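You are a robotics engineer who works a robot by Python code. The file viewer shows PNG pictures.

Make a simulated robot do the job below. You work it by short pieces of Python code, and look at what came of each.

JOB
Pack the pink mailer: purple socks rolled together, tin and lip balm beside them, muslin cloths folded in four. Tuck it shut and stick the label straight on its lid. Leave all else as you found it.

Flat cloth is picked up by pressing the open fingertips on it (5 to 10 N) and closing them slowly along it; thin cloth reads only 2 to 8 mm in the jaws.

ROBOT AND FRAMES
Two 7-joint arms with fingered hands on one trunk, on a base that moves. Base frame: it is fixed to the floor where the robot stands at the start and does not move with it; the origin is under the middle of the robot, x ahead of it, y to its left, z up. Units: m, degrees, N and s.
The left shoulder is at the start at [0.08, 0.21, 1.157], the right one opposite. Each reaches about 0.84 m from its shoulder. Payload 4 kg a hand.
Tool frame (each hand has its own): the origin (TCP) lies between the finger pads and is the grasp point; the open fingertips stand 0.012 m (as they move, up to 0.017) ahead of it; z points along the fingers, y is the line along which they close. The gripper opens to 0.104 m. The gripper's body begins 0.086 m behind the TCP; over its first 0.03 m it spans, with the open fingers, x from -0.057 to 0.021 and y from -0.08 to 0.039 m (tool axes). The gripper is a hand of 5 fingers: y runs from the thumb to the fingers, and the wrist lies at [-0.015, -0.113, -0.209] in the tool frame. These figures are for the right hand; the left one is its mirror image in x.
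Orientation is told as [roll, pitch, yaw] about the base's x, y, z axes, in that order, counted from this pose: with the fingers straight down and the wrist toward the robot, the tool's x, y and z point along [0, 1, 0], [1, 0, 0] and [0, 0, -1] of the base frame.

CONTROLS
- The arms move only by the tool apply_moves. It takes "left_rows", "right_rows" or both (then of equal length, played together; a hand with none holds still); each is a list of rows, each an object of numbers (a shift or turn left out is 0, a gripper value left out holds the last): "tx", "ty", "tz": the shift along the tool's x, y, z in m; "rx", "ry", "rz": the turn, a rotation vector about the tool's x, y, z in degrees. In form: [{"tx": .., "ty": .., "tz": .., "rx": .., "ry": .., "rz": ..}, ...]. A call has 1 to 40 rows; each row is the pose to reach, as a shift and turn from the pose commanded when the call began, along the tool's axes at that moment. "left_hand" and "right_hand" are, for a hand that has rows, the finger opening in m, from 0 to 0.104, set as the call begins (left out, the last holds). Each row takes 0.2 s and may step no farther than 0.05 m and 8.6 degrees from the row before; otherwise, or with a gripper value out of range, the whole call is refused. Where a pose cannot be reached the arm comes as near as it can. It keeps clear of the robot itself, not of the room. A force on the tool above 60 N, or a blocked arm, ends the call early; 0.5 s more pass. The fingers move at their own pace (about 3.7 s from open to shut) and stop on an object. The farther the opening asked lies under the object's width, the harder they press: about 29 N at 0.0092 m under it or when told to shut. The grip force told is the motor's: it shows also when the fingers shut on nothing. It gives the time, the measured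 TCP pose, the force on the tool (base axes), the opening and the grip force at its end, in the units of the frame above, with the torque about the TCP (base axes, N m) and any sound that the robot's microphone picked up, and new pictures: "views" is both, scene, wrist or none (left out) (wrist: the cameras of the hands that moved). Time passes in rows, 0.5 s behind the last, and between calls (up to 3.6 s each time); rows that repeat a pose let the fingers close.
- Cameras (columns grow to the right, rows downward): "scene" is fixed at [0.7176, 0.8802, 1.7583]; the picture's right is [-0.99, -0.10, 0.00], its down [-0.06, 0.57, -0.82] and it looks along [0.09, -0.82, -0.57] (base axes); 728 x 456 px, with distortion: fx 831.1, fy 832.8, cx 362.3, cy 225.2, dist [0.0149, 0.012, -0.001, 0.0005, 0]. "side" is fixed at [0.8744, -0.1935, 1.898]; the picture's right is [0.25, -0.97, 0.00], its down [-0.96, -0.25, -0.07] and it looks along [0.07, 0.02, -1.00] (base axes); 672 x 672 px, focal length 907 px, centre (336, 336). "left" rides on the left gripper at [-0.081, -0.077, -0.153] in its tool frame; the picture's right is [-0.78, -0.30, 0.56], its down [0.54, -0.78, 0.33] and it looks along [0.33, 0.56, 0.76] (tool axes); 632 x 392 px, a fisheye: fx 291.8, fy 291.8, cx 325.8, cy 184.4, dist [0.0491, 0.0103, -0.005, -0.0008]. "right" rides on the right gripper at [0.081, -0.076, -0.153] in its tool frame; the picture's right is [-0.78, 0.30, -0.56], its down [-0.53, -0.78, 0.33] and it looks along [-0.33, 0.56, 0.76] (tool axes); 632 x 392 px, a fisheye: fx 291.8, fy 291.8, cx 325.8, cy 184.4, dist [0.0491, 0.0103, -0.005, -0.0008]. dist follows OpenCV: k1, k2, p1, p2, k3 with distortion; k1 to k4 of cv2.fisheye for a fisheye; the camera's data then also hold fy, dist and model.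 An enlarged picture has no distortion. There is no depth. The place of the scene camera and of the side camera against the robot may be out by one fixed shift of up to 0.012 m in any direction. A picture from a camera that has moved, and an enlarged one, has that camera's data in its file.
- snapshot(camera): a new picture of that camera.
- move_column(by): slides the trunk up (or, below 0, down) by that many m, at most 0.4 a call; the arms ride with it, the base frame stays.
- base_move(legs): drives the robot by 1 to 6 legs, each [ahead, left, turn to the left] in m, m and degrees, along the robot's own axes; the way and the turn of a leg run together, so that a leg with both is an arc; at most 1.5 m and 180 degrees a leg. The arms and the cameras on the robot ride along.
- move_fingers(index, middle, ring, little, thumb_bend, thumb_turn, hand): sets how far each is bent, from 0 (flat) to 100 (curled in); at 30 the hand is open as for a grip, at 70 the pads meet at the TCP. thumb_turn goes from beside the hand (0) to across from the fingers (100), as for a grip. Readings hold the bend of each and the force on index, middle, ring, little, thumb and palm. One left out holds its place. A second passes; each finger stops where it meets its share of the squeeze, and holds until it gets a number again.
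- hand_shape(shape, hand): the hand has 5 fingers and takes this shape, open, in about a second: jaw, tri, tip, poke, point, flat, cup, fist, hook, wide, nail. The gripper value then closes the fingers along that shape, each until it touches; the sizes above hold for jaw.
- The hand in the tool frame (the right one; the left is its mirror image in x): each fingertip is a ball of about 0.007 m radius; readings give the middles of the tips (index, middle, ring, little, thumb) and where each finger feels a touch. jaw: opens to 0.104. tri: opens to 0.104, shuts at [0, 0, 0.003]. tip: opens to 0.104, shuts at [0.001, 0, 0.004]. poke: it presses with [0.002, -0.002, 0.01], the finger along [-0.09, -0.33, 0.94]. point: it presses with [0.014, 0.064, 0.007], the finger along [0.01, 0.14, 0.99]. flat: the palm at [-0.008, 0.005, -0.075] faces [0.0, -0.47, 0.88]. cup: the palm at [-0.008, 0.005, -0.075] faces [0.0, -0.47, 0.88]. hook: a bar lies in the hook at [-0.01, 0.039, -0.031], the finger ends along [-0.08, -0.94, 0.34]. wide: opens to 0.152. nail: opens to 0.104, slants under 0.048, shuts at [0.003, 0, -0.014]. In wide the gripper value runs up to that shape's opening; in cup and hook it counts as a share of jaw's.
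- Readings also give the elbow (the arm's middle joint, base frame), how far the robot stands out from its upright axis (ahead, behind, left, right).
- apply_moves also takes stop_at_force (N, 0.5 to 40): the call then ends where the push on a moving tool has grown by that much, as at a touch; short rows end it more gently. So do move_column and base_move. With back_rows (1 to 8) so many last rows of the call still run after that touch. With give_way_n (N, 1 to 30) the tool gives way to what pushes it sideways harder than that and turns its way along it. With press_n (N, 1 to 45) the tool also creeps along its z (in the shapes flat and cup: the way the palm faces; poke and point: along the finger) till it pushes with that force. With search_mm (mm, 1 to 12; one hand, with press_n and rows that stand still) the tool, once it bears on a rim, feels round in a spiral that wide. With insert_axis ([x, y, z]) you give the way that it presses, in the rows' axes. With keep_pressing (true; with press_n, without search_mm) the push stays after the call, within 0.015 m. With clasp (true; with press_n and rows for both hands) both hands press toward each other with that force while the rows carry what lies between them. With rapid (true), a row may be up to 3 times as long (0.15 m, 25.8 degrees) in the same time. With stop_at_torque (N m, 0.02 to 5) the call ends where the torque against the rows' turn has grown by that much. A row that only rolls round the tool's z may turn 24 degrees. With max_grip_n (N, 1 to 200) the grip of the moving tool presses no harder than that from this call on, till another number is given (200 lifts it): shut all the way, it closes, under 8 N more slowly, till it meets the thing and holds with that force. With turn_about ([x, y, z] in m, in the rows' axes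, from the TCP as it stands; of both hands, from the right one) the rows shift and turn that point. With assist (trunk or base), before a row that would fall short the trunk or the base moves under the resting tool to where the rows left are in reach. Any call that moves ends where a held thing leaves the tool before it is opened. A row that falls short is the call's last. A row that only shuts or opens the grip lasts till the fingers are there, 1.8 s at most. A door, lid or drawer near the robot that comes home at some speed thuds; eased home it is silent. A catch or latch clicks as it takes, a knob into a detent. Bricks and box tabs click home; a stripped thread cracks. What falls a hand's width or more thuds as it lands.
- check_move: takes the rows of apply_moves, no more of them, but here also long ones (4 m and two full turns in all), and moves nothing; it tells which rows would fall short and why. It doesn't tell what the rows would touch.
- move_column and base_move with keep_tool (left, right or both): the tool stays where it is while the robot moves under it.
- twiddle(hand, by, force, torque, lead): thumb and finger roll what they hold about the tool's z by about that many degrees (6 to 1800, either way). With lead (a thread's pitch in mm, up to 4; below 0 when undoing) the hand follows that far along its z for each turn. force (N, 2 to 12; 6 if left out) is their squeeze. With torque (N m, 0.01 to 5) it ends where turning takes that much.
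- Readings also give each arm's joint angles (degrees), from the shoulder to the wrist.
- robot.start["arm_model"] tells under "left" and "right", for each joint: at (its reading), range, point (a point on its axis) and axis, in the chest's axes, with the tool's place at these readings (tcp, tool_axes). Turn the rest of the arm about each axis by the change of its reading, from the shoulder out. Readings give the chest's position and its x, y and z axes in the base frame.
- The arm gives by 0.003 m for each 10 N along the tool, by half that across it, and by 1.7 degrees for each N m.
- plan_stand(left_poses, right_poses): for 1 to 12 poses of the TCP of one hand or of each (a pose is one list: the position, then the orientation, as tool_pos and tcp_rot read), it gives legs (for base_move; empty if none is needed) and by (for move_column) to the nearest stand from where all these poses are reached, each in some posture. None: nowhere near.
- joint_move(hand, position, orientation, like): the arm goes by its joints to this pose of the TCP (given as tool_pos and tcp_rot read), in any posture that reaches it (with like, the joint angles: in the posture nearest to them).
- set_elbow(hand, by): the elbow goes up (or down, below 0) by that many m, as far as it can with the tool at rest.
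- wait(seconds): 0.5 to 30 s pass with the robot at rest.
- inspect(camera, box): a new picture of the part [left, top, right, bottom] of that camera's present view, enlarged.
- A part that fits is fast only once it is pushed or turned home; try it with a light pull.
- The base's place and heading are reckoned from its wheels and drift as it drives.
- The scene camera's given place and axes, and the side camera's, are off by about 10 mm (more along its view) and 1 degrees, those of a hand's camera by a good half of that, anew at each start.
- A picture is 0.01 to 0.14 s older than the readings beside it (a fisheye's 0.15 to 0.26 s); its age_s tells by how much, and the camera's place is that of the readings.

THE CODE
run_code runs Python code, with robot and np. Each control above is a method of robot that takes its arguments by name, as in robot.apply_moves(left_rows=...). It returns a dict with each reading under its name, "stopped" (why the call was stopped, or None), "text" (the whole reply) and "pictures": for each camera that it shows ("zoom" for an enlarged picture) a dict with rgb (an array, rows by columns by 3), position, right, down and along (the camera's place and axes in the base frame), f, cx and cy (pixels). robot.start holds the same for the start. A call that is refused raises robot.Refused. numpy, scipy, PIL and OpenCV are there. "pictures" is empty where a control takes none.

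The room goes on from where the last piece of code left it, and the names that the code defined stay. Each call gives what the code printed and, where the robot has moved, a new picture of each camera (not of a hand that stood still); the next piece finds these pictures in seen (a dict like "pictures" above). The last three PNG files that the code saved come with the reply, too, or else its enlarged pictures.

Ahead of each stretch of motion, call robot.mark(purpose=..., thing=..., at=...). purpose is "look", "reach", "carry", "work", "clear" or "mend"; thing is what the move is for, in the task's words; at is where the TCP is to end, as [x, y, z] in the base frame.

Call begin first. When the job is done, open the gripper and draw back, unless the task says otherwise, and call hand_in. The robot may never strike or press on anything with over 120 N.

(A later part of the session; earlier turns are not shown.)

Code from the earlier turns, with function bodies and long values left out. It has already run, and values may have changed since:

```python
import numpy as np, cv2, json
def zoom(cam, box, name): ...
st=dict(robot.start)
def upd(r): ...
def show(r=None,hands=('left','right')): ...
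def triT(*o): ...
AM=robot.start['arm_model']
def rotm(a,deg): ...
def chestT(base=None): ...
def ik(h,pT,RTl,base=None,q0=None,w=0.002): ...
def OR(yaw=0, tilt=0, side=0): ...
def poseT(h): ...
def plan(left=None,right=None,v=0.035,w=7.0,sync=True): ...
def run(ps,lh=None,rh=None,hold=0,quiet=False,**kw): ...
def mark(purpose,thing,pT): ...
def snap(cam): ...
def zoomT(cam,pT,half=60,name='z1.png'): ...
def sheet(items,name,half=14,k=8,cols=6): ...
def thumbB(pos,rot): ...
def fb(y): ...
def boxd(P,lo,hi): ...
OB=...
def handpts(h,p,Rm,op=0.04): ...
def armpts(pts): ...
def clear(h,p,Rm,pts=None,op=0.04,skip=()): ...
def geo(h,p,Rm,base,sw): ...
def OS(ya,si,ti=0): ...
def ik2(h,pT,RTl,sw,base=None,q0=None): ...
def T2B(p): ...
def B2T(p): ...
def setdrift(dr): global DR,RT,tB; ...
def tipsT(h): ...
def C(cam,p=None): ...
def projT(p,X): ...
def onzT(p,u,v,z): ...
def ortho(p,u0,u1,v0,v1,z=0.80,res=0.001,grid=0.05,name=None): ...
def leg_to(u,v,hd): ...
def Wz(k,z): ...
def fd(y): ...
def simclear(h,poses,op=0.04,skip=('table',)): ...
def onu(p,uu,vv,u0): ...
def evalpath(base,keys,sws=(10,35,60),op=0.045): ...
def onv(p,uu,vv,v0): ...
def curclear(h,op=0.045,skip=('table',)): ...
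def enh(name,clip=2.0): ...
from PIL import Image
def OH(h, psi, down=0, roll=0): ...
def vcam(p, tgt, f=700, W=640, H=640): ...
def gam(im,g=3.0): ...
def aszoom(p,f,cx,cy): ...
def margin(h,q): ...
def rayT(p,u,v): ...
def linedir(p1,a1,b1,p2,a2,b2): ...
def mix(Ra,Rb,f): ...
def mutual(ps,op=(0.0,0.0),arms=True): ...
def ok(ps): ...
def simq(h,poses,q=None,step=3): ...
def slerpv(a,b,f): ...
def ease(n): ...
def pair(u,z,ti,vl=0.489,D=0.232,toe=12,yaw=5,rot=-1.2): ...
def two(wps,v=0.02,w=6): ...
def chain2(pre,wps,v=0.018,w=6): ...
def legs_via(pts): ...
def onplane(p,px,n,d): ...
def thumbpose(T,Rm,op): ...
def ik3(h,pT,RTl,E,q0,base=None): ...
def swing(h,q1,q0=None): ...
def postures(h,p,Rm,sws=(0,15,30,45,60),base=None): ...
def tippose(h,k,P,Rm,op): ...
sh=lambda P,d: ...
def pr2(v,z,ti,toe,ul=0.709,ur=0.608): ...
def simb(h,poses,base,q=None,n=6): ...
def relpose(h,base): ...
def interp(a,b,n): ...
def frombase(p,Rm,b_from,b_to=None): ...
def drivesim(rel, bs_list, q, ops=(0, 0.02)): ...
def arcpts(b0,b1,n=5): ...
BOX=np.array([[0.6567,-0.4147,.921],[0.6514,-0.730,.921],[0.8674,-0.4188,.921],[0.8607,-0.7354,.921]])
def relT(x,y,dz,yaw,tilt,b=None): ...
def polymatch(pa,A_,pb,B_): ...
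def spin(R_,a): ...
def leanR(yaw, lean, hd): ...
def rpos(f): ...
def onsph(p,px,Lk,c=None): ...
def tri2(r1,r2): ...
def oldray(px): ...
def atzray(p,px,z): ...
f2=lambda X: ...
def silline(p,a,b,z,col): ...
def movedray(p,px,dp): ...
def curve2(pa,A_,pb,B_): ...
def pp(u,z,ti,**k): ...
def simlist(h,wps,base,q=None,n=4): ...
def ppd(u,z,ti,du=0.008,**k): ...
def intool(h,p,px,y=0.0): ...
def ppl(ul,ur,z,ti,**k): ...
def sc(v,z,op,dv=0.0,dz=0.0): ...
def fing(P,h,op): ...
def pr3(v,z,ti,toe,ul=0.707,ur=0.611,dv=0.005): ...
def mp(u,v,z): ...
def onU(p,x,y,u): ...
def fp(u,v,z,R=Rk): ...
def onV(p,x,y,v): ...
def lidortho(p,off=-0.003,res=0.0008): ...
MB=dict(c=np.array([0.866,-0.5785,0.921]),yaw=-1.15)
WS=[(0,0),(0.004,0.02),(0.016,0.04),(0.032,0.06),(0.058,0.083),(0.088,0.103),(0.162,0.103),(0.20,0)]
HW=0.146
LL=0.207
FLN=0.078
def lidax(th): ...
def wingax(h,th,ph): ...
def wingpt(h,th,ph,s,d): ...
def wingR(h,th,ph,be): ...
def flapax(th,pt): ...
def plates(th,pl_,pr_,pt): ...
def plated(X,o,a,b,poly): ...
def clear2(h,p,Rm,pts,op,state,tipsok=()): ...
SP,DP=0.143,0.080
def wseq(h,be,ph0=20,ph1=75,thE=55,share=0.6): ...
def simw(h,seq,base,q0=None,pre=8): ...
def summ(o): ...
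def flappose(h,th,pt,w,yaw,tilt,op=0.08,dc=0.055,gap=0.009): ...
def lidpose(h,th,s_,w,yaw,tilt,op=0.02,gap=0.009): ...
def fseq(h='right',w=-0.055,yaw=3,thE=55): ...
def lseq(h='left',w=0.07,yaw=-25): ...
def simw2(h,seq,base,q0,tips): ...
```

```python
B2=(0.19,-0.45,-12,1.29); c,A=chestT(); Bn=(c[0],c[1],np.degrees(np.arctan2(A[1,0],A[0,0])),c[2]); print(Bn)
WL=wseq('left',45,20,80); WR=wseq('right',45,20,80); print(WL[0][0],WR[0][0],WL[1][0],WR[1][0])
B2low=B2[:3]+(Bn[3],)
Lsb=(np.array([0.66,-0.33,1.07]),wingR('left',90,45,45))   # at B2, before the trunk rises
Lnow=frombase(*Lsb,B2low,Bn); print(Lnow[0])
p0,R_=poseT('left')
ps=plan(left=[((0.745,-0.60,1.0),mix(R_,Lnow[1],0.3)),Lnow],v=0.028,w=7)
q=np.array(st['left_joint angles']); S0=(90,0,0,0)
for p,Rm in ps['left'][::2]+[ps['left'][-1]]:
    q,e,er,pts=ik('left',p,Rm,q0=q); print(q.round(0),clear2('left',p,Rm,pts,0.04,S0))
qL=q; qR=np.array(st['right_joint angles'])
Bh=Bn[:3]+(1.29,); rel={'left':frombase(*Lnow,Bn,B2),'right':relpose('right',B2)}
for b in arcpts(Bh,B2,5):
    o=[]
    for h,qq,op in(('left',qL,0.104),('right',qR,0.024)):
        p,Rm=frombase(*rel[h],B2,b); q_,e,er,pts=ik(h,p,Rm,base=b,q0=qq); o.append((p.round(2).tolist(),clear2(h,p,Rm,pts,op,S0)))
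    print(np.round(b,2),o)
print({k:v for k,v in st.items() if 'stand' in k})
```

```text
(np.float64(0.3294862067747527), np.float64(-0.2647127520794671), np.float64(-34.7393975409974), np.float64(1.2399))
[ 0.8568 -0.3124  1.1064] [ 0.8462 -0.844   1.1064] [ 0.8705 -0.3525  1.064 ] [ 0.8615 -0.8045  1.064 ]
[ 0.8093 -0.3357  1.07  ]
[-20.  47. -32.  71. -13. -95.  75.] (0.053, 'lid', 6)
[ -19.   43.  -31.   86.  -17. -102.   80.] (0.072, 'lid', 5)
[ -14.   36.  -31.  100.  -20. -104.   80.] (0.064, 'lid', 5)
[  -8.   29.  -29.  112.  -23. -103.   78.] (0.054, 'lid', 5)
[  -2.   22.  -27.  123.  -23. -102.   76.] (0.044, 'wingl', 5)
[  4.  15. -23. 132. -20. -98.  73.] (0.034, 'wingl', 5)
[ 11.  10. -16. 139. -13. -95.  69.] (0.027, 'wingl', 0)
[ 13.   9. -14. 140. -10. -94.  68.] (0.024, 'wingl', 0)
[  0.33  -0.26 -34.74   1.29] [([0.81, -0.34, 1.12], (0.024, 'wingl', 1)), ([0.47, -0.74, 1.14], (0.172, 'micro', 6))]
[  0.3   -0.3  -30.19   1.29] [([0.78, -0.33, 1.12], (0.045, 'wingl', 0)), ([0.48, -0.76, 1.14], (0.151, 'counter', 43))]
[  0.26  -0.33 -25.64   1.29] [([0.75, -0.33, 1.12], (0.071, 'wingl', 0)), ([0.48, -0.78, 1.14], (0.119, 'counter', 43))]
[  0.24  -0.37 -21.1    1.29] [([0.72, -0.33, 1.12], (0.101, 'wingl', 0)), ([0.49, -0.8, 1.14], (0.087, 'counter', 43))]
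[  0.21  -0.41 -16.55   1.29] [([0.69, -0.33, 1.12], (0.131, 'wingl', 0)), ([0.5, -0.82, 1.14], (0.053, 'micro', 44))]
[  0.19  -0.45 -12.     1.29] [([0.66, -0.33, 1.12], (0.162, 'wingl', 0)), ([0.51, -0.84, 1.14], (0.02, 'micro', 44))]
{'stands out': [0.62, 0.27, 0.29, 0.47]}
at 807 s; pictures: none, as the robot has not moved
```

```python
Lsb=(np.array([0.665,-0.43,1.10]),wingR('left',90,60,50)); Rsb=(np.array([0.64,-0.765,1.14]),wingR('right',90,55,50))
Lnow=frombase(*Lsb,B2,Bn); Rnow=frombase(*Rsb,B2,Bn); print(Lnow[0],Rnow[0])
p0,R_=poseT('left')
ps=plan(left=[((0.75,-0.60,0.995),mix(R_,Lnow[1],0.3)),Lnow],right=[Rnow],v=0.022,w=6)
q={h:np.array(st[h+'_joint angles']) for h in ps}
for i in list(range(0,len(ps['left']),2))+[-1]:
    o=[]
    for h in ps:
        q[h],e,er,pts=ik(h,*ps[h][i],q0=q[h]); o.append((q[h].round(0).astype(int).tolist(),clear2(h,*ps[h][i],pts,0.05,S0)))
    print(o)
print(min(mutual(ps,(0.04,0.05))),ok(ps))
rel={'left':Lsb,'right':Rsb}
for b in arcpts(Bh,B2,5):
    o=[]
    for h,op in(('left',0.104),('right',0.05)):
        p,Rm=frombase(*rel[h],B2,b); q_,e,er,pts=ik(h,p,Rm,base=b,q0=q[h]); o.append((p.round(2).tolist(),clear2(h,p,Rm,pts,op,S0)))
    print(np.round(b,2),o)
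o=simw('right',WR,B2,q0=q['right'])
print([ (x[4][3].round(2).tolist(),x[4][5].round(2).tolist(),round(float((boxd(armpts(x[4])[0],*OB['micro'])-armpts(x[4])[1]).min()),3)) for x in o])
```

```text
[ 0.7753 -0.4299  1.0499] [ 0.6227 -0.7292  1.0899]
[([-21, 48, -32, 69, -13, -94, 75], (0.049, 'lid', 6)), ([53, 18, 3, 126, 67, -101, -34], (0.149, 'counter', 4))]
[([-20, 45, -32, 79, -17, -101, 81], (0.061, 'lid', 5)), ([49, 16, 0, 129, 58, -96, -21], (0.153, 'counter', 4))]
[([-19, 42, -31, 88, -22, -106, 86], (0.065, 'lid', 5)), ([43, 16, -3, 131, 47, -92, -7], (0.158, 'counter', 4))]
[([-17, 37, -31, 97, -26, -109, 89], (0.063, 'lid', 5)), ([38, 17, -6, 131, 36, -91, 9], (0.163, 'micro', 6))]
[([-14, 33, -31, 105, -31, -111, 92], (0.062, 'lid', 5)), ([31, 20, -8, 130, 25, -91, 25], (0.16, 'counter', 2))]
[([-12, 28, -31, 113, -35, -113, 95], (0.058, 'lid', 0)), ([25, 23, -11, 128, 16, -94, 40], (0.156, 'counter', 2))]
[([-13, 24, -28, 119, -41, -113, 97], (0.055, 'wingl', 0)), ([19, 28, -12, 125, 8, -98, 54], (0.15, 'counter', 43))]
[([-13, 23, -27, 121, -42, -113, 97], (0.054, 'wingl', 0)), ([18, 29, -12, 124, 7, -99, 58], (0.148, 'counter', 43))]
(0.123, 44, 14) True
[  0.33  -0.26 -34.74   1.29] [([0.78, -0.43, 1.1], (0.032, 'wingl', 0)), ([0.62, -0.73, 1.14], (0.167, 'counter', 43))]
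[  0.3   -0.3  -30.19   1.29] [([0.75, -0.43, 1.1], (0.057, 'wingl', 0)), ([0.63, -0.74, 1.14], (0.14, 'counter', 43))]
[  0.26  -0.33 -25.64   1.29] [([0.73, -0.42, 1.1], (0.082, 'wingl', 0)), ([0.63, -0.74, 1.14], (0.115, 'counter', 43))]
[  0.24  -0.37 -21.1    1.29] [([0.71, -0.42, 1.1], (0.107, 'wingl', 0)), ([0.63, -0.75, 1.14], (0.091, 'counter', 43))]
[  0.21  -0.41 -16.55   1.29] [([0.69, -0.43, 1.1], (0.133, 'wingl', 0)), ([0.64, -0.76, 1.14], (0.07, 'counter', 43))]
[  0.19  -0.45 -12.     1.29] [([0.67, -0.43, 1.1], (0.158, 'wingl', 0)), ([0.64, -0.76, 1.14], (0.054, 'counter', 43))]
[([0.45, -0.8, 1.14], [0.68, -0.95, 1.24], 0.058), ([0.44, -0.77, 1.12], [0.7, -0.91, 1.2], 0.089), ([0.41, -0.75, 1.07], [0.65, -0.87, 1.2], 0.102), ([0.38, -0.72, 1.04], [0.62, -0.82, 1.2], 0.124), ([0.36, -0.69, 1.03], [0.6, -0.75, 1.2], 0.172), ([0.36, -0.67, 1.02], [0.6, -0.69, 1.2], 0.235), ([0.37, -0.66, 1.03], [0.61, -0.62, 1.2], 0.247), ([0.31, -0.66, 1.0], [0.57, -0.63, 1.16], 0.246), ([0.26, -0.67, 0.99], [0.53, -0.63, 1.11], 0.243), ([0.22, -0.67, 0.99], [0.5, -0.62, 1.06], 0.238)]
at 807 s; pictures: scene, side
```

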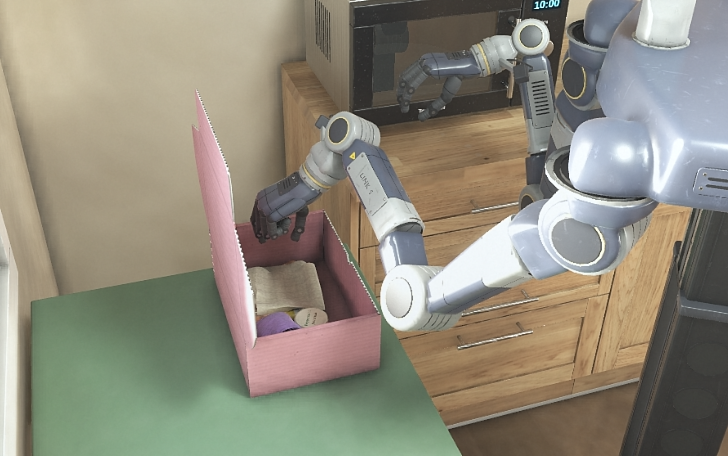

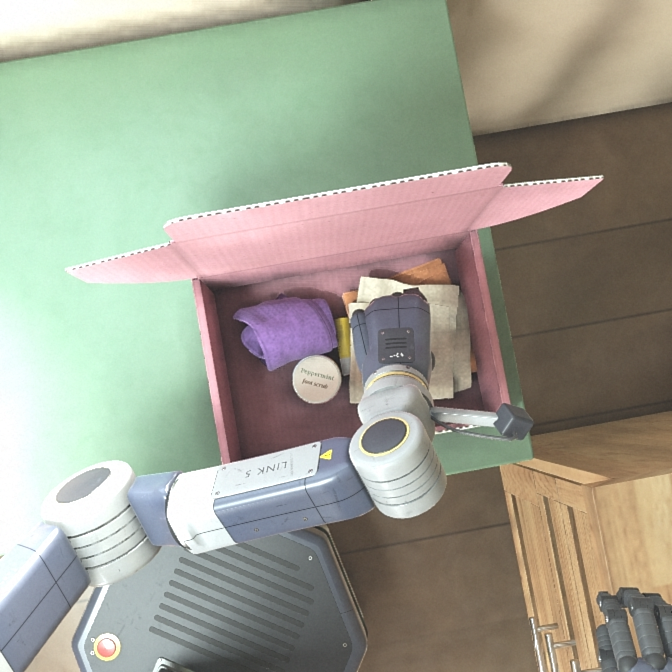

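```python
Lsb=(np.array([0.66,-0.42,1.09]),wingR('left',90,42,42))
Lnow=frombase(*Lsb,B2,Bn)
ps=plan(left=[((0.75,-0.60,0.995),mix(R_,Lnow[1],0.3)),Lnow],right=[Rnow],v=0.022,w=6)
q=np.array(st['left_joint angles']); cl=[]
for p,Rm in ps['left']:
    q,e,er,pts=ik('left',p,Rm,q0=q); cl.append(clear2('left',p,Rm,pts,0.05,S0))
print(q.round(0),min(cl),min(mutual(ps,(0.04,0.05))))
if ok(ps) and min(cl)[0]>0.03:
    mark('reach','mailer lid wings',WL[1][0])
    run(ps,rh=0.05)
    r=upd(robot.move_column(by=round(1.29-st['chest position'][2],3)))
    r=upd(robot.base_move(legs=legs_via([(B2[0],B2[1],25+B2[2])]))); show(r)
    r=upd(robot.hand_shape(shape='jaw',hand='left')); show(r,hands=['left'])
```

```text
[  1.   4. -25. 133. -26. -84.  84.] (0.049, 'lid', 6) (0.139, 14, 0)
t 811.0 stopped: None
  left T [ 0.7756 -0.4185  1.0381] rot [-48.1, 0.4, 43.2] F [-3.4, 1.8, -1.1] open 0.0399 grip 0.0 ff [0.1, 0.0, 0.1, 0.0, 0.0, 0.0] elbowT [ 0.5163 -0.1265  0.94  ] q [2.7, 3.0, -25.8, 133.0, -25.2, -83.4, 84.1]
  right T [ 0.6229 -0.7283  1.0905] rot [39.9, 0.0, -53.6] F [-2.2, -0.9, 2.0] open 0.0475 grip 0.1 ff [0.1, 0.0, 0.0, 0.0, 0.0, 0.0] elbowT [ 0.3477 -0.5842  0.968 ] q [18.2, 28.8, -12.4, 124.3, 6.6, -99.8, 57.9]
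  base T [ 0.3284 -0.2605] -9.6 chest z 1.2401
    ["left joints allow a turn about the tool's z of: [360.0, -30.0]", "right joints allow a turn about the tool's z of: [20.0, -250.0]"]
t 814.5 stopped: None
  left T [ 0.6636 -0.4218  1.0886] rot [-48.0, 0.3, 65.9] F [-3.3, -0.5, -2.1] open 0.0399 grip 0.0 ff [0.0, 0.0, 0.0, 0.0, 0.0, 0.0] elbowT [ 0.3122 -0.2505  0.99  ] q [4.6, 3.1, -27.9, 133.0, -25.2, -83.6, 84.3]
  right T [ 0.6428 -0.7665  1.1398] rot [40.0, 0.0, -30.9] F [0.9, -0.7, 2.1] open 0.0475 grip 0.0 ff [0.0, 0.1, 0.1, 0.0, 0.0, 0.0] elbowT [ 0.3331 -0.7398  1.018 ] q [18.7, 28.8, -13.0, 124.3, 6.8, -99.7, 58.1]
  base T [ 0.1884 -0.4501] 12.9 chest z 1.29
t 815.4 stopped: None
  left T [ 0.6641 -0.4205  1.0883] rot [-48.1, 0.4, 65.9] F [-3.8, -1.2, -1.5] open 0.0946 grip 0.1 ff [0.0, 0.0, 0.0, 0.0, 0.0, 0.1] elbowT [ 0.3122 -0.2505  0.99  ] q [4.7, 3.1, -27.9, 133.0, -25.2, -83.5, 84.2]
  base T [ 0.1884 -0.45  ] 13.0 chest z 1.29
at 816 s; pictures: scene, right, left, side
```

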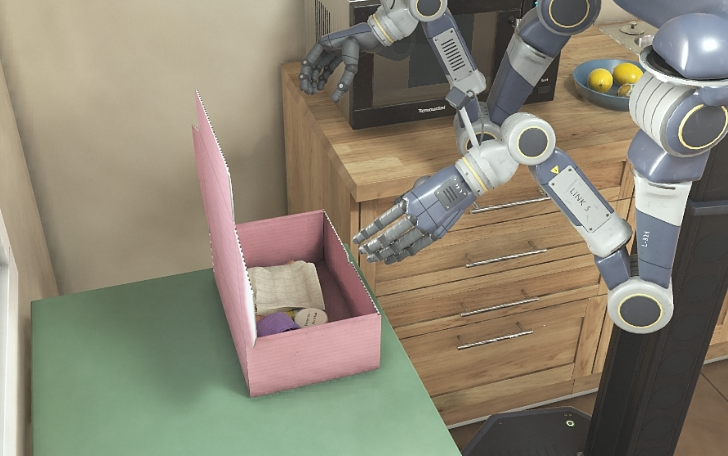

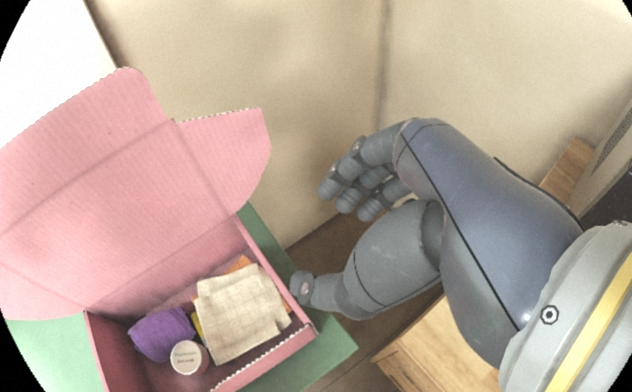

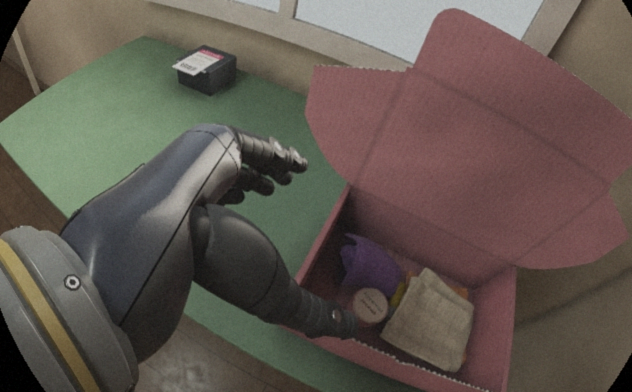

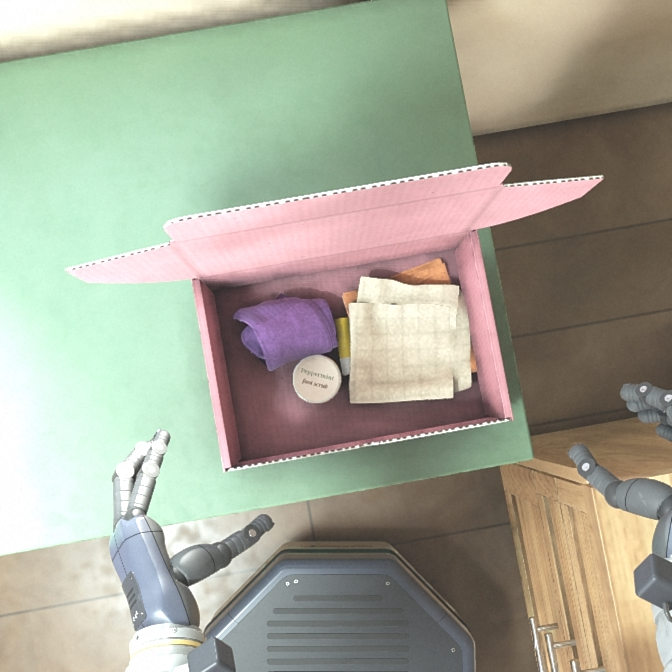

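```python
pl=snap('left'); pr=snap('right')
def modelpts(th=90,a=0,b=0,pt=0):
    d={}
    for h,ph in(('left',a),('right',b)):
        for nm,(s_,d_) in dict(hinge=(0,0),kink=(0.088,0.103),tip=(0.162,0.103),root=(0.2,0)).items(): d[h[0]+nm]=wingpt(h,th,ph,s_,d_)
    return d
MP=modelpts(); MP.update(FL=BOX[0],FR=BOX[1])
za=C('left',zoom('left',[270,0,632,362],'a.png')); zb=C('right',zoom('right',[0,50,342,392],'b.png'))
for z,nm in((za,'a.png'),(zb,'b.png')):
    im=cv2.resize(np.ascontiguousarray(z['rgb']),None,fx=2,fy=2,interpolation=cv2.INTER_CUBIC)
    for k,v_ in MP.items():
        x,y=(projT(z,v_)[0]+0.5)*2-0.5; cv2.circle(im,(int(round(x)),int(round(y))),2,(0,0,255),-1)
    Image.fromarray(im).save(nm)
    print({k:((projT(z,v_)[0]+0.5)*2-0.5).round(0).tolist() for k,v_ in MP.items()})
```

```text
{'lhinge': [662.0, 633.0], 'lkink': [611.0, 559.0], 'ltip': [621.0, 507.0], 'lroot': [720.0, 511.0], 'rhinge': [850.0, 723.0], 'rkink': [996.0, 736.0], 'rtip': [1085.0, 709.0], 'rroot': [1022.0, 639.0], 'FL': [585.0, 761.0], 'FR': [877.0, 919.0]}
{'lhinge': [307.0, 800.0], 'lkink': [73.0, 869.0], 'ltip': [-104.0, 873.0], 'lroot': [30.0, 756.0], 'rhinge': [527.0, 667.0], 'rkink': [572.0, 595.0], 'rtip': [558.0, 553.0], 'rroot': [459.0, 565.0], 'FL': [301.0, 1042.0], 'FR': [610.0, 782.0]}
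at 820 s; pictures: a.png, b.png
```

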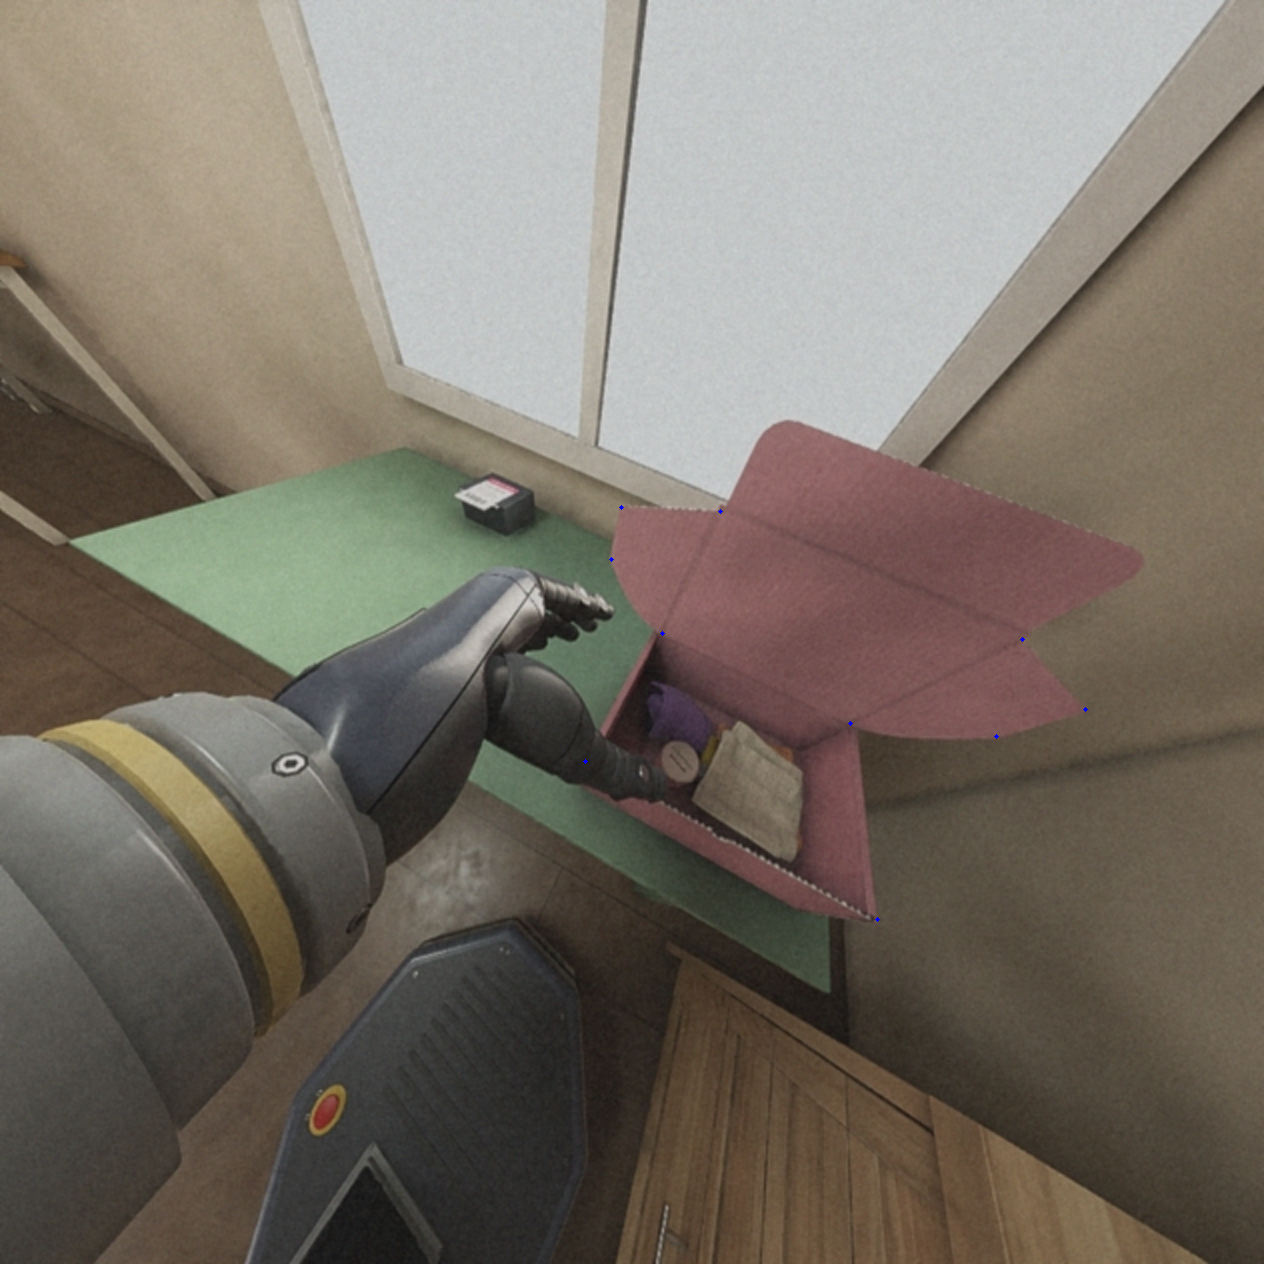

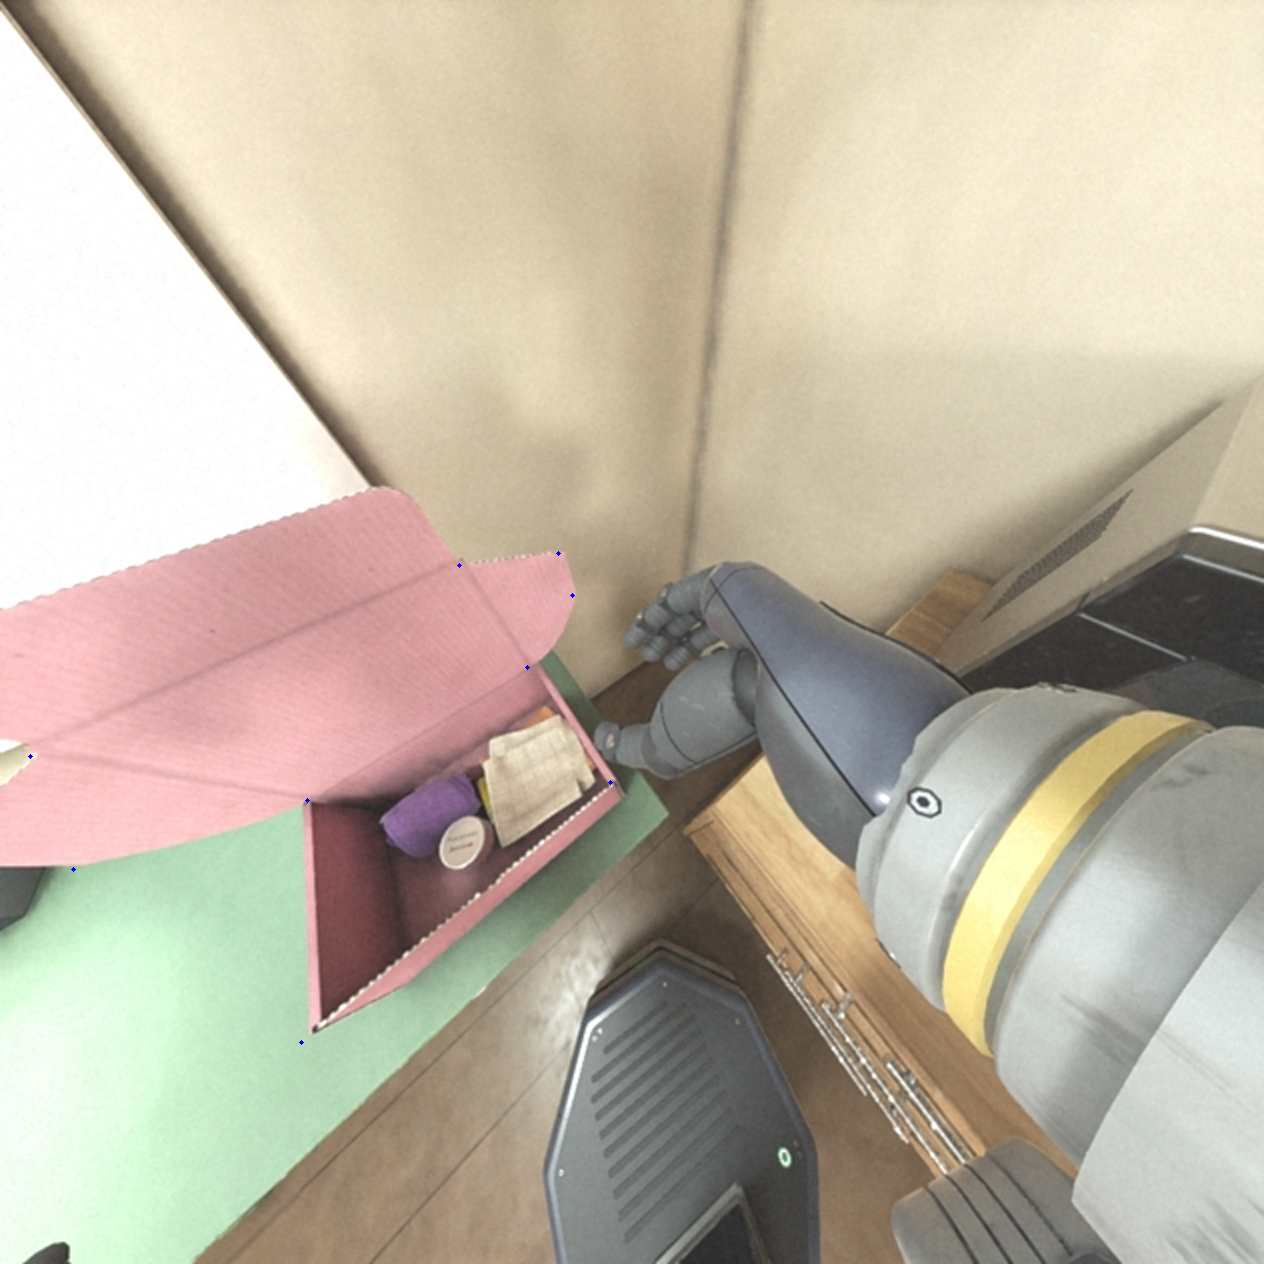

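```python
def tile(cam,pts,half=16,size=316):
    out=[];zs=[]
    for p in pts:
        z=zoomT(cam,p,half,'tmp.png'); zs.append(z); im=np.ascontiguousarray(z['rgb']).copy()
        x,y=projT(z,p)[0]; cv2.drawMarker(im,(int(round(x)),int(round(y))),(0,0,255),cv2.MARKER_CROSS,24,2)
        H,W=im.shape[:2]; m=min(H,W); im=im[(H-m)//2:(H+m)//2,(W-m)//2:(W+m)//2]
        out.append(cv2.resize(im,(size,size),interpolation=cv2.INTER_AREA))
    return np.hstack(out),zs
keys=['rtip','rroot','rhinge','FR','lhinge']
a,ZL=tile('left',[MP[k] for k in keys]); b,ZR=tile('right',[MP[k] for k in keys])
tl,tr=tipsT('left'),tipsT('right')
c_,ZS=tile('side',[tl[0],tl[4],tr[0],tr[4],MP['FR']],half=20)
d_,ZC=tile('scene',[tl[0],tl[1],tr[0],tr[4],MP['FR']],half=20)
Image.fromarray(np.vstack([a,b,c_,d_])).save('a.png')
import os; os.remove('tmp.png')
```

```text
at 850 s; pictures: a.png
```

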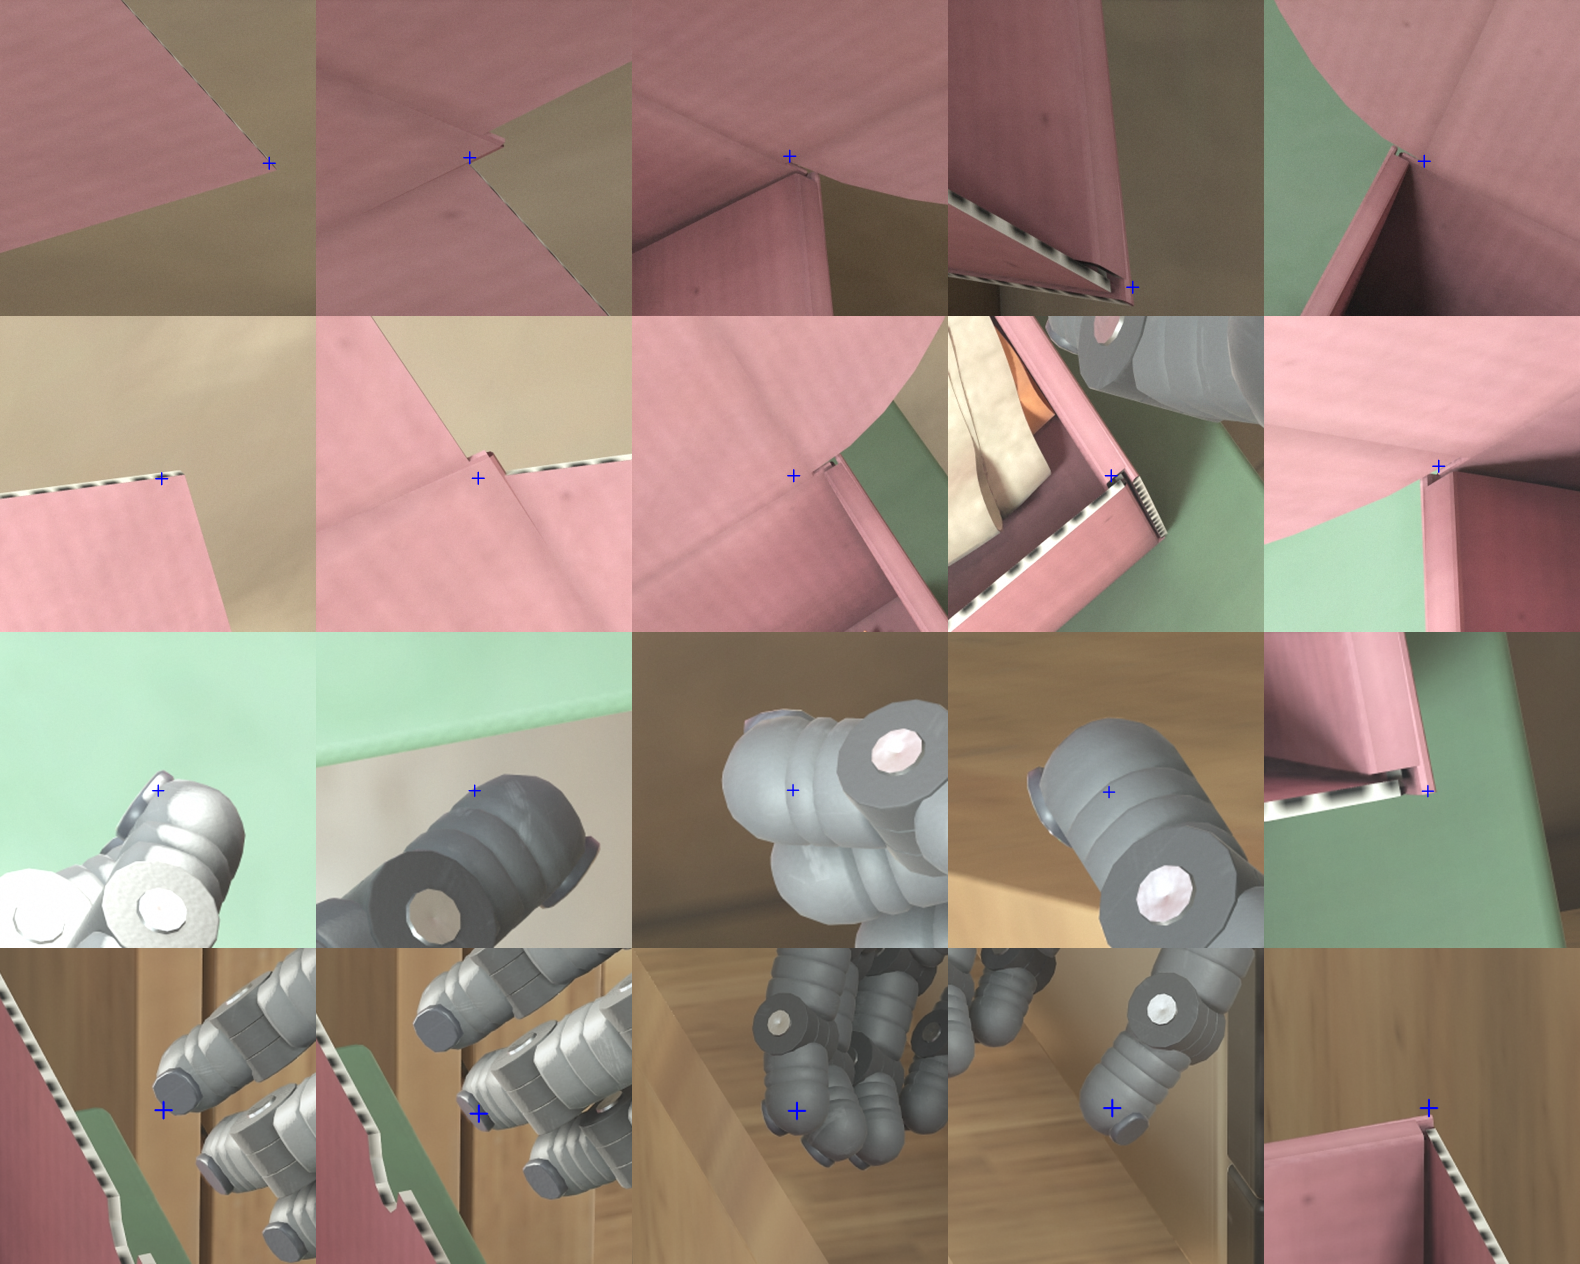

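```python
r=robot.snapshot(camera='side'); print([k for k in r if k!='pictures'][:12])
if 'left_fingertips' in r: upd(r)
else: upd(robot.wait(seconds=0.5))
show(); tl2=tipsT('left'); print((tl2-tl).round(4))
for i,(z,px) in enumerate([(ZS[0],(190,835-632)),(ZS[1],(522-316,832-632)),(ZS[2],(785-632,783-632)),(ZS[3],(1112-948,785-632))]):
    t=[tl2[0],tl2[4],tr[0],tr[4]][i]; k=z['rgb'].shape[0]/316; print(i,(onzT(z,px[0]*k,px[1]*k,t[2])-t).round(4))
k=632/316
for nm,i,a,b in [('rtip',0,(277,170),(185,476-316)),('rroot',1,(470-316,163),(507-316,474-316)),('lid corner',1,(503-316,146),(490-316,453-316)),('FR outer',3,(1131-948,303),(1135-948,478-316)),('front wall R',3,(1112-948,286),(1122-948,479-316))]:
    X,e=triT((ZL[i],a[0]*k,a[1]*k),(ZR[i],b[0]*k,b[1]*k)); print(nm,X.round(4),e,(X-MP[keys[i]]).round(4))
```

```text
['stopped', 'text', 'taken']
t 853.6 stopped: None
  left T [ 0.664  -0.4207  1.0884] rot [-48.1, 0.4, 65.9] F [-3.8, -1.3, -1.7] open 0.0946 grip 0.1 ff [0.0, 0.1, 0.0, 0.1, 0.0, 0.0] elbowT [ 0.3122 -0.2505  0.99  ] q [4.7, 3.1, -27.9, 133.0, -25.2, -83.6, 84.2]
  right T [ 0.6431 -0.7652  1.14  ] rot [39.9, 0.0, -30.9] F [0.3, -1.4, 0.2] open 0.0475 grip 0.1 ff [0.1, 0.0, 0.1, 0.0, 0.0, 0.0] elbowT [ 0.3331 -0.7398  1.018 ] q [18.7, 28.8, -13.0, 124.3, 6.7, -99.7, 58.1]
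  base T [ 0.1884 -0.45  ] 13.0 chest z 1.29
[[ 0.0005 -0.001   0.0011]
 [ 0.0031  0.0027  0.0004]
 [ 0.0069  0.0075  0.0018]
 [ 0.0044  0.0069  0.0036]
 [-0.0015 -0.0012  0.0004]]
0 [-0.0064 -0.002   0.    ]
1 [-0.0042 -0.0034  0.    ]
2 [0.0009 0.0007 0.    ]
3 [ 0.0007 -0.0005  0.    ]
rtip [ 0.8636 -0.8356  1.0792] [0.0011, 0.0011] [ 0.0026 -0.0081 -0.0038]
rroot [ 0.8674 -0.7308  1.117 ] [0.0009, 0.0009] [ 0.0043 -0.0063 -0.004 ]
lid corner [ 0.8673 -0.7301  1.1238] [0.0005, 0.0005] [ 0.0042 -0.0056  0.0028]
FR outer [ 0.6488 -0.7354  0.9139] [0.001, 0.001] [-0.0026 -0.0054 -0.0071]
front wall R [ 0.651  -0.7322  0.9125] [0.0006, 0.0006] [-0.0004 -0.0022 -0.0085]
at 854 s; pictures: scene, side
```

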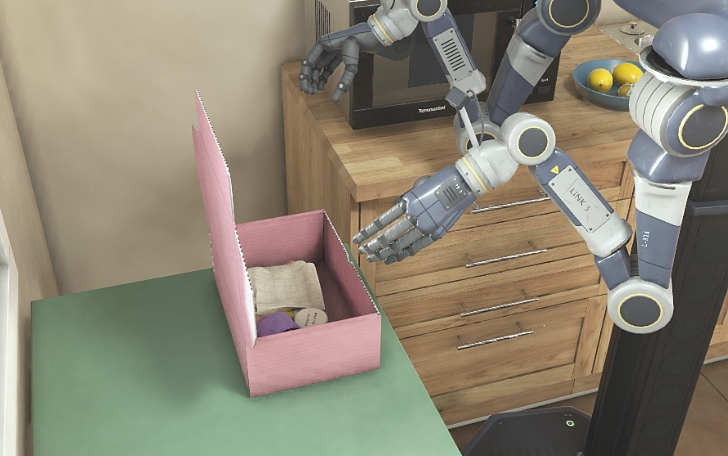

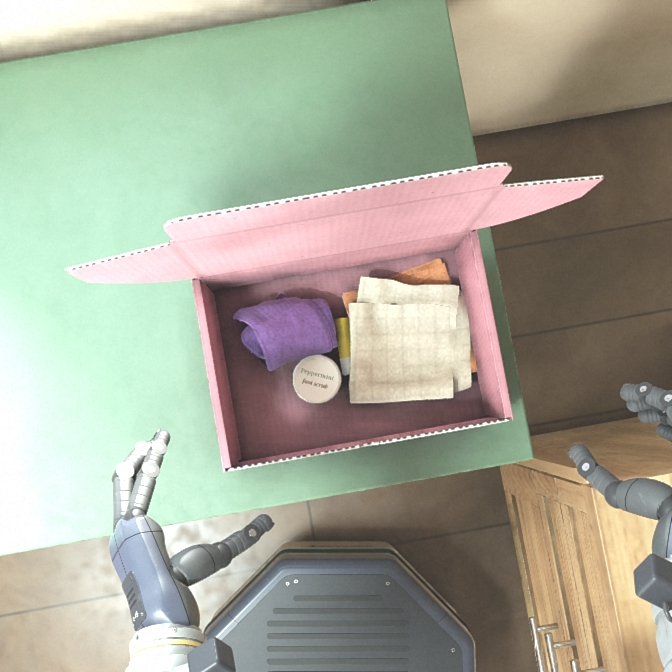

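```python
MB=dict(c=np.array([0.869,-0.5815,0.919]),yaw=-1.6)
WL=wseq('left',45,20,80); WR=wseq('right',45,20,80)
def via(h,W):
    p,Rm=W[0][:2]; return (p-Rm[:,2]*0.025+np.array([-0.045,0,0]),wingR(h,90,26,45))
ps=plan(left=[via('left',WL),WL[0][:2]],right=[via('right',WR),WR[0][:2]],v=0.02,w=6)
q={h:np.array(st[h+'_joint angles']) for h in ps}; n=len(ps['left']); print(n)
for i in range(n):
    o=[]
    for h,op in(('left',max(0.046,0.095-0.0056*i)),('right',0.047)):
        q[h],e,er,pts=ik(h,*ps[h][i],q0=q[h]); o.append((q[h].round(0).astype(int).tolist(),clear2(h,*ps[h][i],pts,op,S0)))
    if i%2==0 or i>n-4: print(o)
print(ok(ps))
```

```text
14
[([6, 5, -26, 132, -22, -83, 82], (0.147, 'wingl', 0)), ([20, 30, -12, 122, 9, -98, 56], (0.053, 'counter', 43))]
[([13, 9, -21, 130, -8, -82, 72], (0.121, 'wingl', 0)), ([22, 33, -9, 112, 18, -92, 49], (0.057, 'counter', 43))]
[([18, 15, -16, 125, 3, -83, 63], (0.097, 'wingl', 0)), ([24, 37, -8, 102, 25, -88, 42], (0.065, 'counter', 43))]
[([23, 21, -13, 119, 13, -83, 55], (0.076, 'wingl', 0)), ([25, 42, -6, 90, 32, -84, 33], (0.04, 'micro', 44))]
[([27, 28, -10, 111, 21, -84, 48], (0.061, 'wingl', 0)), ([25, 49, -5, 76, 39, -80, 24], (0.031, 'micro', 44))]
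[([29, 34, -9, 102, 27, -83, 42], (0.051, 'wingl', 0)), ([25, 55, -4, 61, 44, -77, 15], (0.029, 'micro', 30))]
[([28, 36, -9, 97, 28, -80, 40], (0.036, 'wingl', 0)), ([23, 58, -4, 55, 45, -75, 12], (0.036, 'micro', 30))]
[([27, 38, -9, 92, 30, -78, 38], (0.027, 'wingl', 0)), ([22, 61, -4, 48, 46, -72, 8], (0.028, 'wingr', 0))]
[([27, 39, -9, 89, 31, -76, 36], (0.026, 'wingl', 0)), ([21, 63, -4, 44, 47, -71, 6], (0.026, 'wingr', 0))]
True
at 856 s; pictures: scene, side
```

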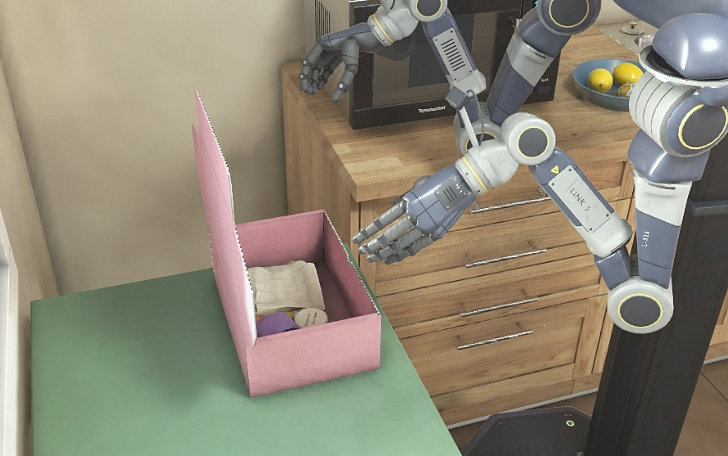

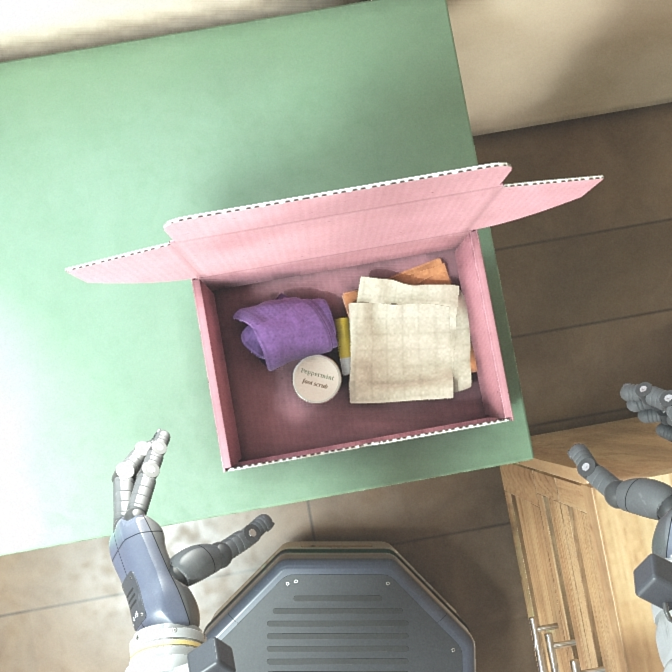

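```python
psc=snap('scene'); print('micro corner',onzT(psc,352,128,0.925).round(3),onzT(psc,553,100,0.925).round(3),onzT(psc,306,62,0.925).round(3))
def via(h,W):
    p,Rm=W[0][:2]; return (p+Rm[:,2]*0.003+np.array([-0.05,0,0]),wingR(h,90,28,45))
ps=plan(left=[via('left',WL),WL[0][:2]],right=[via('right',WR),WR[0][:2]],v=0.02,w=6)
def simboth(ps,ops,states,tips=((),())):
    q={h:np.array(st[h+'_joint angles']) for h in ps}; res={h:[] for h in ps}
    for h in ps:
        k=0 if h=='left' else 1
        for i,(p,Rm) in enumerate(ps[h]):
            q[h],e,er,pts=ik(h,p,Rm,q0=q[h]); op=ops[k](i) if callable(ops[k]) else ops[k]; s_=states[i] if isinstance(states,list) else states
            res[h].append((clear2(h,p,Rm,pts,op,s_,tips[k]),i,int(margin(h,q[h])),int(q[h][5])))
        print(h,'min clear',min(res[h])[:2],'margin',min(x[2] for x in res[h]),'q6',min(x[3] for x in res[h]),max(x[3] for x in res[h]),'end q',q[h].round(0))
    return min(min(r_)[0][0] for r_ in res.values())
m=simboth(ps,(lambda i:max(0.046,0.095-0.0056*i),0.047),S0)
if m>0.015 and ok(ps):
    mark('reach','mailer lid wings',WR[1][0])
    run(ps,lh=0.047)
    za=C('left',zoom('left',[230,110,450,330],'a.png')); zb=C('right',zoom('right',[180,110,400,330],'b.png'))
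    for z,h,nm in((za,'left','a.png'),(zb,'right','b.png')):
        im=np.ascontiguousarray(z['rgb']).copy()
        for s_,d_ in [(0.162,0.103),(0.088,0.103),(0.2,0),(SP,DP),(0,0)]:
            x,y=projT(z,wingpt(h,90,0,s_,d_))[0]; cv2.drawMarker(im,(int(round(x)),int(round(y))),(0,0,255),cv2.MARKER_CROSS,12,1)
        Image.fromarray(im).save(nm)
```

```text
micro corner [ 0.503 -1.004  0.925] [ 0.02  -0.987  0.925] [ 0.5   -1.369  0.925]
left min clear ((0.023, 'wingl', 0), 11) margin 15 q6 -82 -76 end q [ 27.  39. -10.  89.  31. -76.  37.]
right min clear ((0.023, 'wingr', 0), 11) margin 17 q6 -97 -71 end q [ 21.  63.  -4.  44.  47. -71.   6.]
t 862.9 stopped: None
  left T [ 0.8619 -0.3152  1.1049] rot [-45.1, -0.2, 43.8] F [-4.0, 0.2, -1.1] open 0.047 grip 0.0 ff [0.0, 0.0, 0.1, 0.0, 0.1, 0.1] elbowT [ 0.4764 -0.2138  1.042 ] q [26.7, 38.2, -8.2, 90.5, 30.6, -77.0, 36.1]
  right T [ 0.8473 -0.847   1.1048] rot [45.0, -0.3, 3.5] F [-1.3, -1.7, -0.2] open 0.0475 grip 0.1 ff [0.0, 0.1, 0.0, 0.0, 0.0, 0.0] elbowT [ 0.4373 -0.812   1.131 ] q [21.4, 61.8, -4.2, 46.6, 47.0, -71.7, 7.1]
  base T [ 0.1884 -0.45  ] 13.0 chest z 1.29
    ["left joints allow a turn about the tool's z of: [130.0, -140.0]", "right joints allow a turn about the tool's z of: [70.0, -40.0]"]
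at 863 s; pictures: scene, right, left, side, a.png, b.png
```

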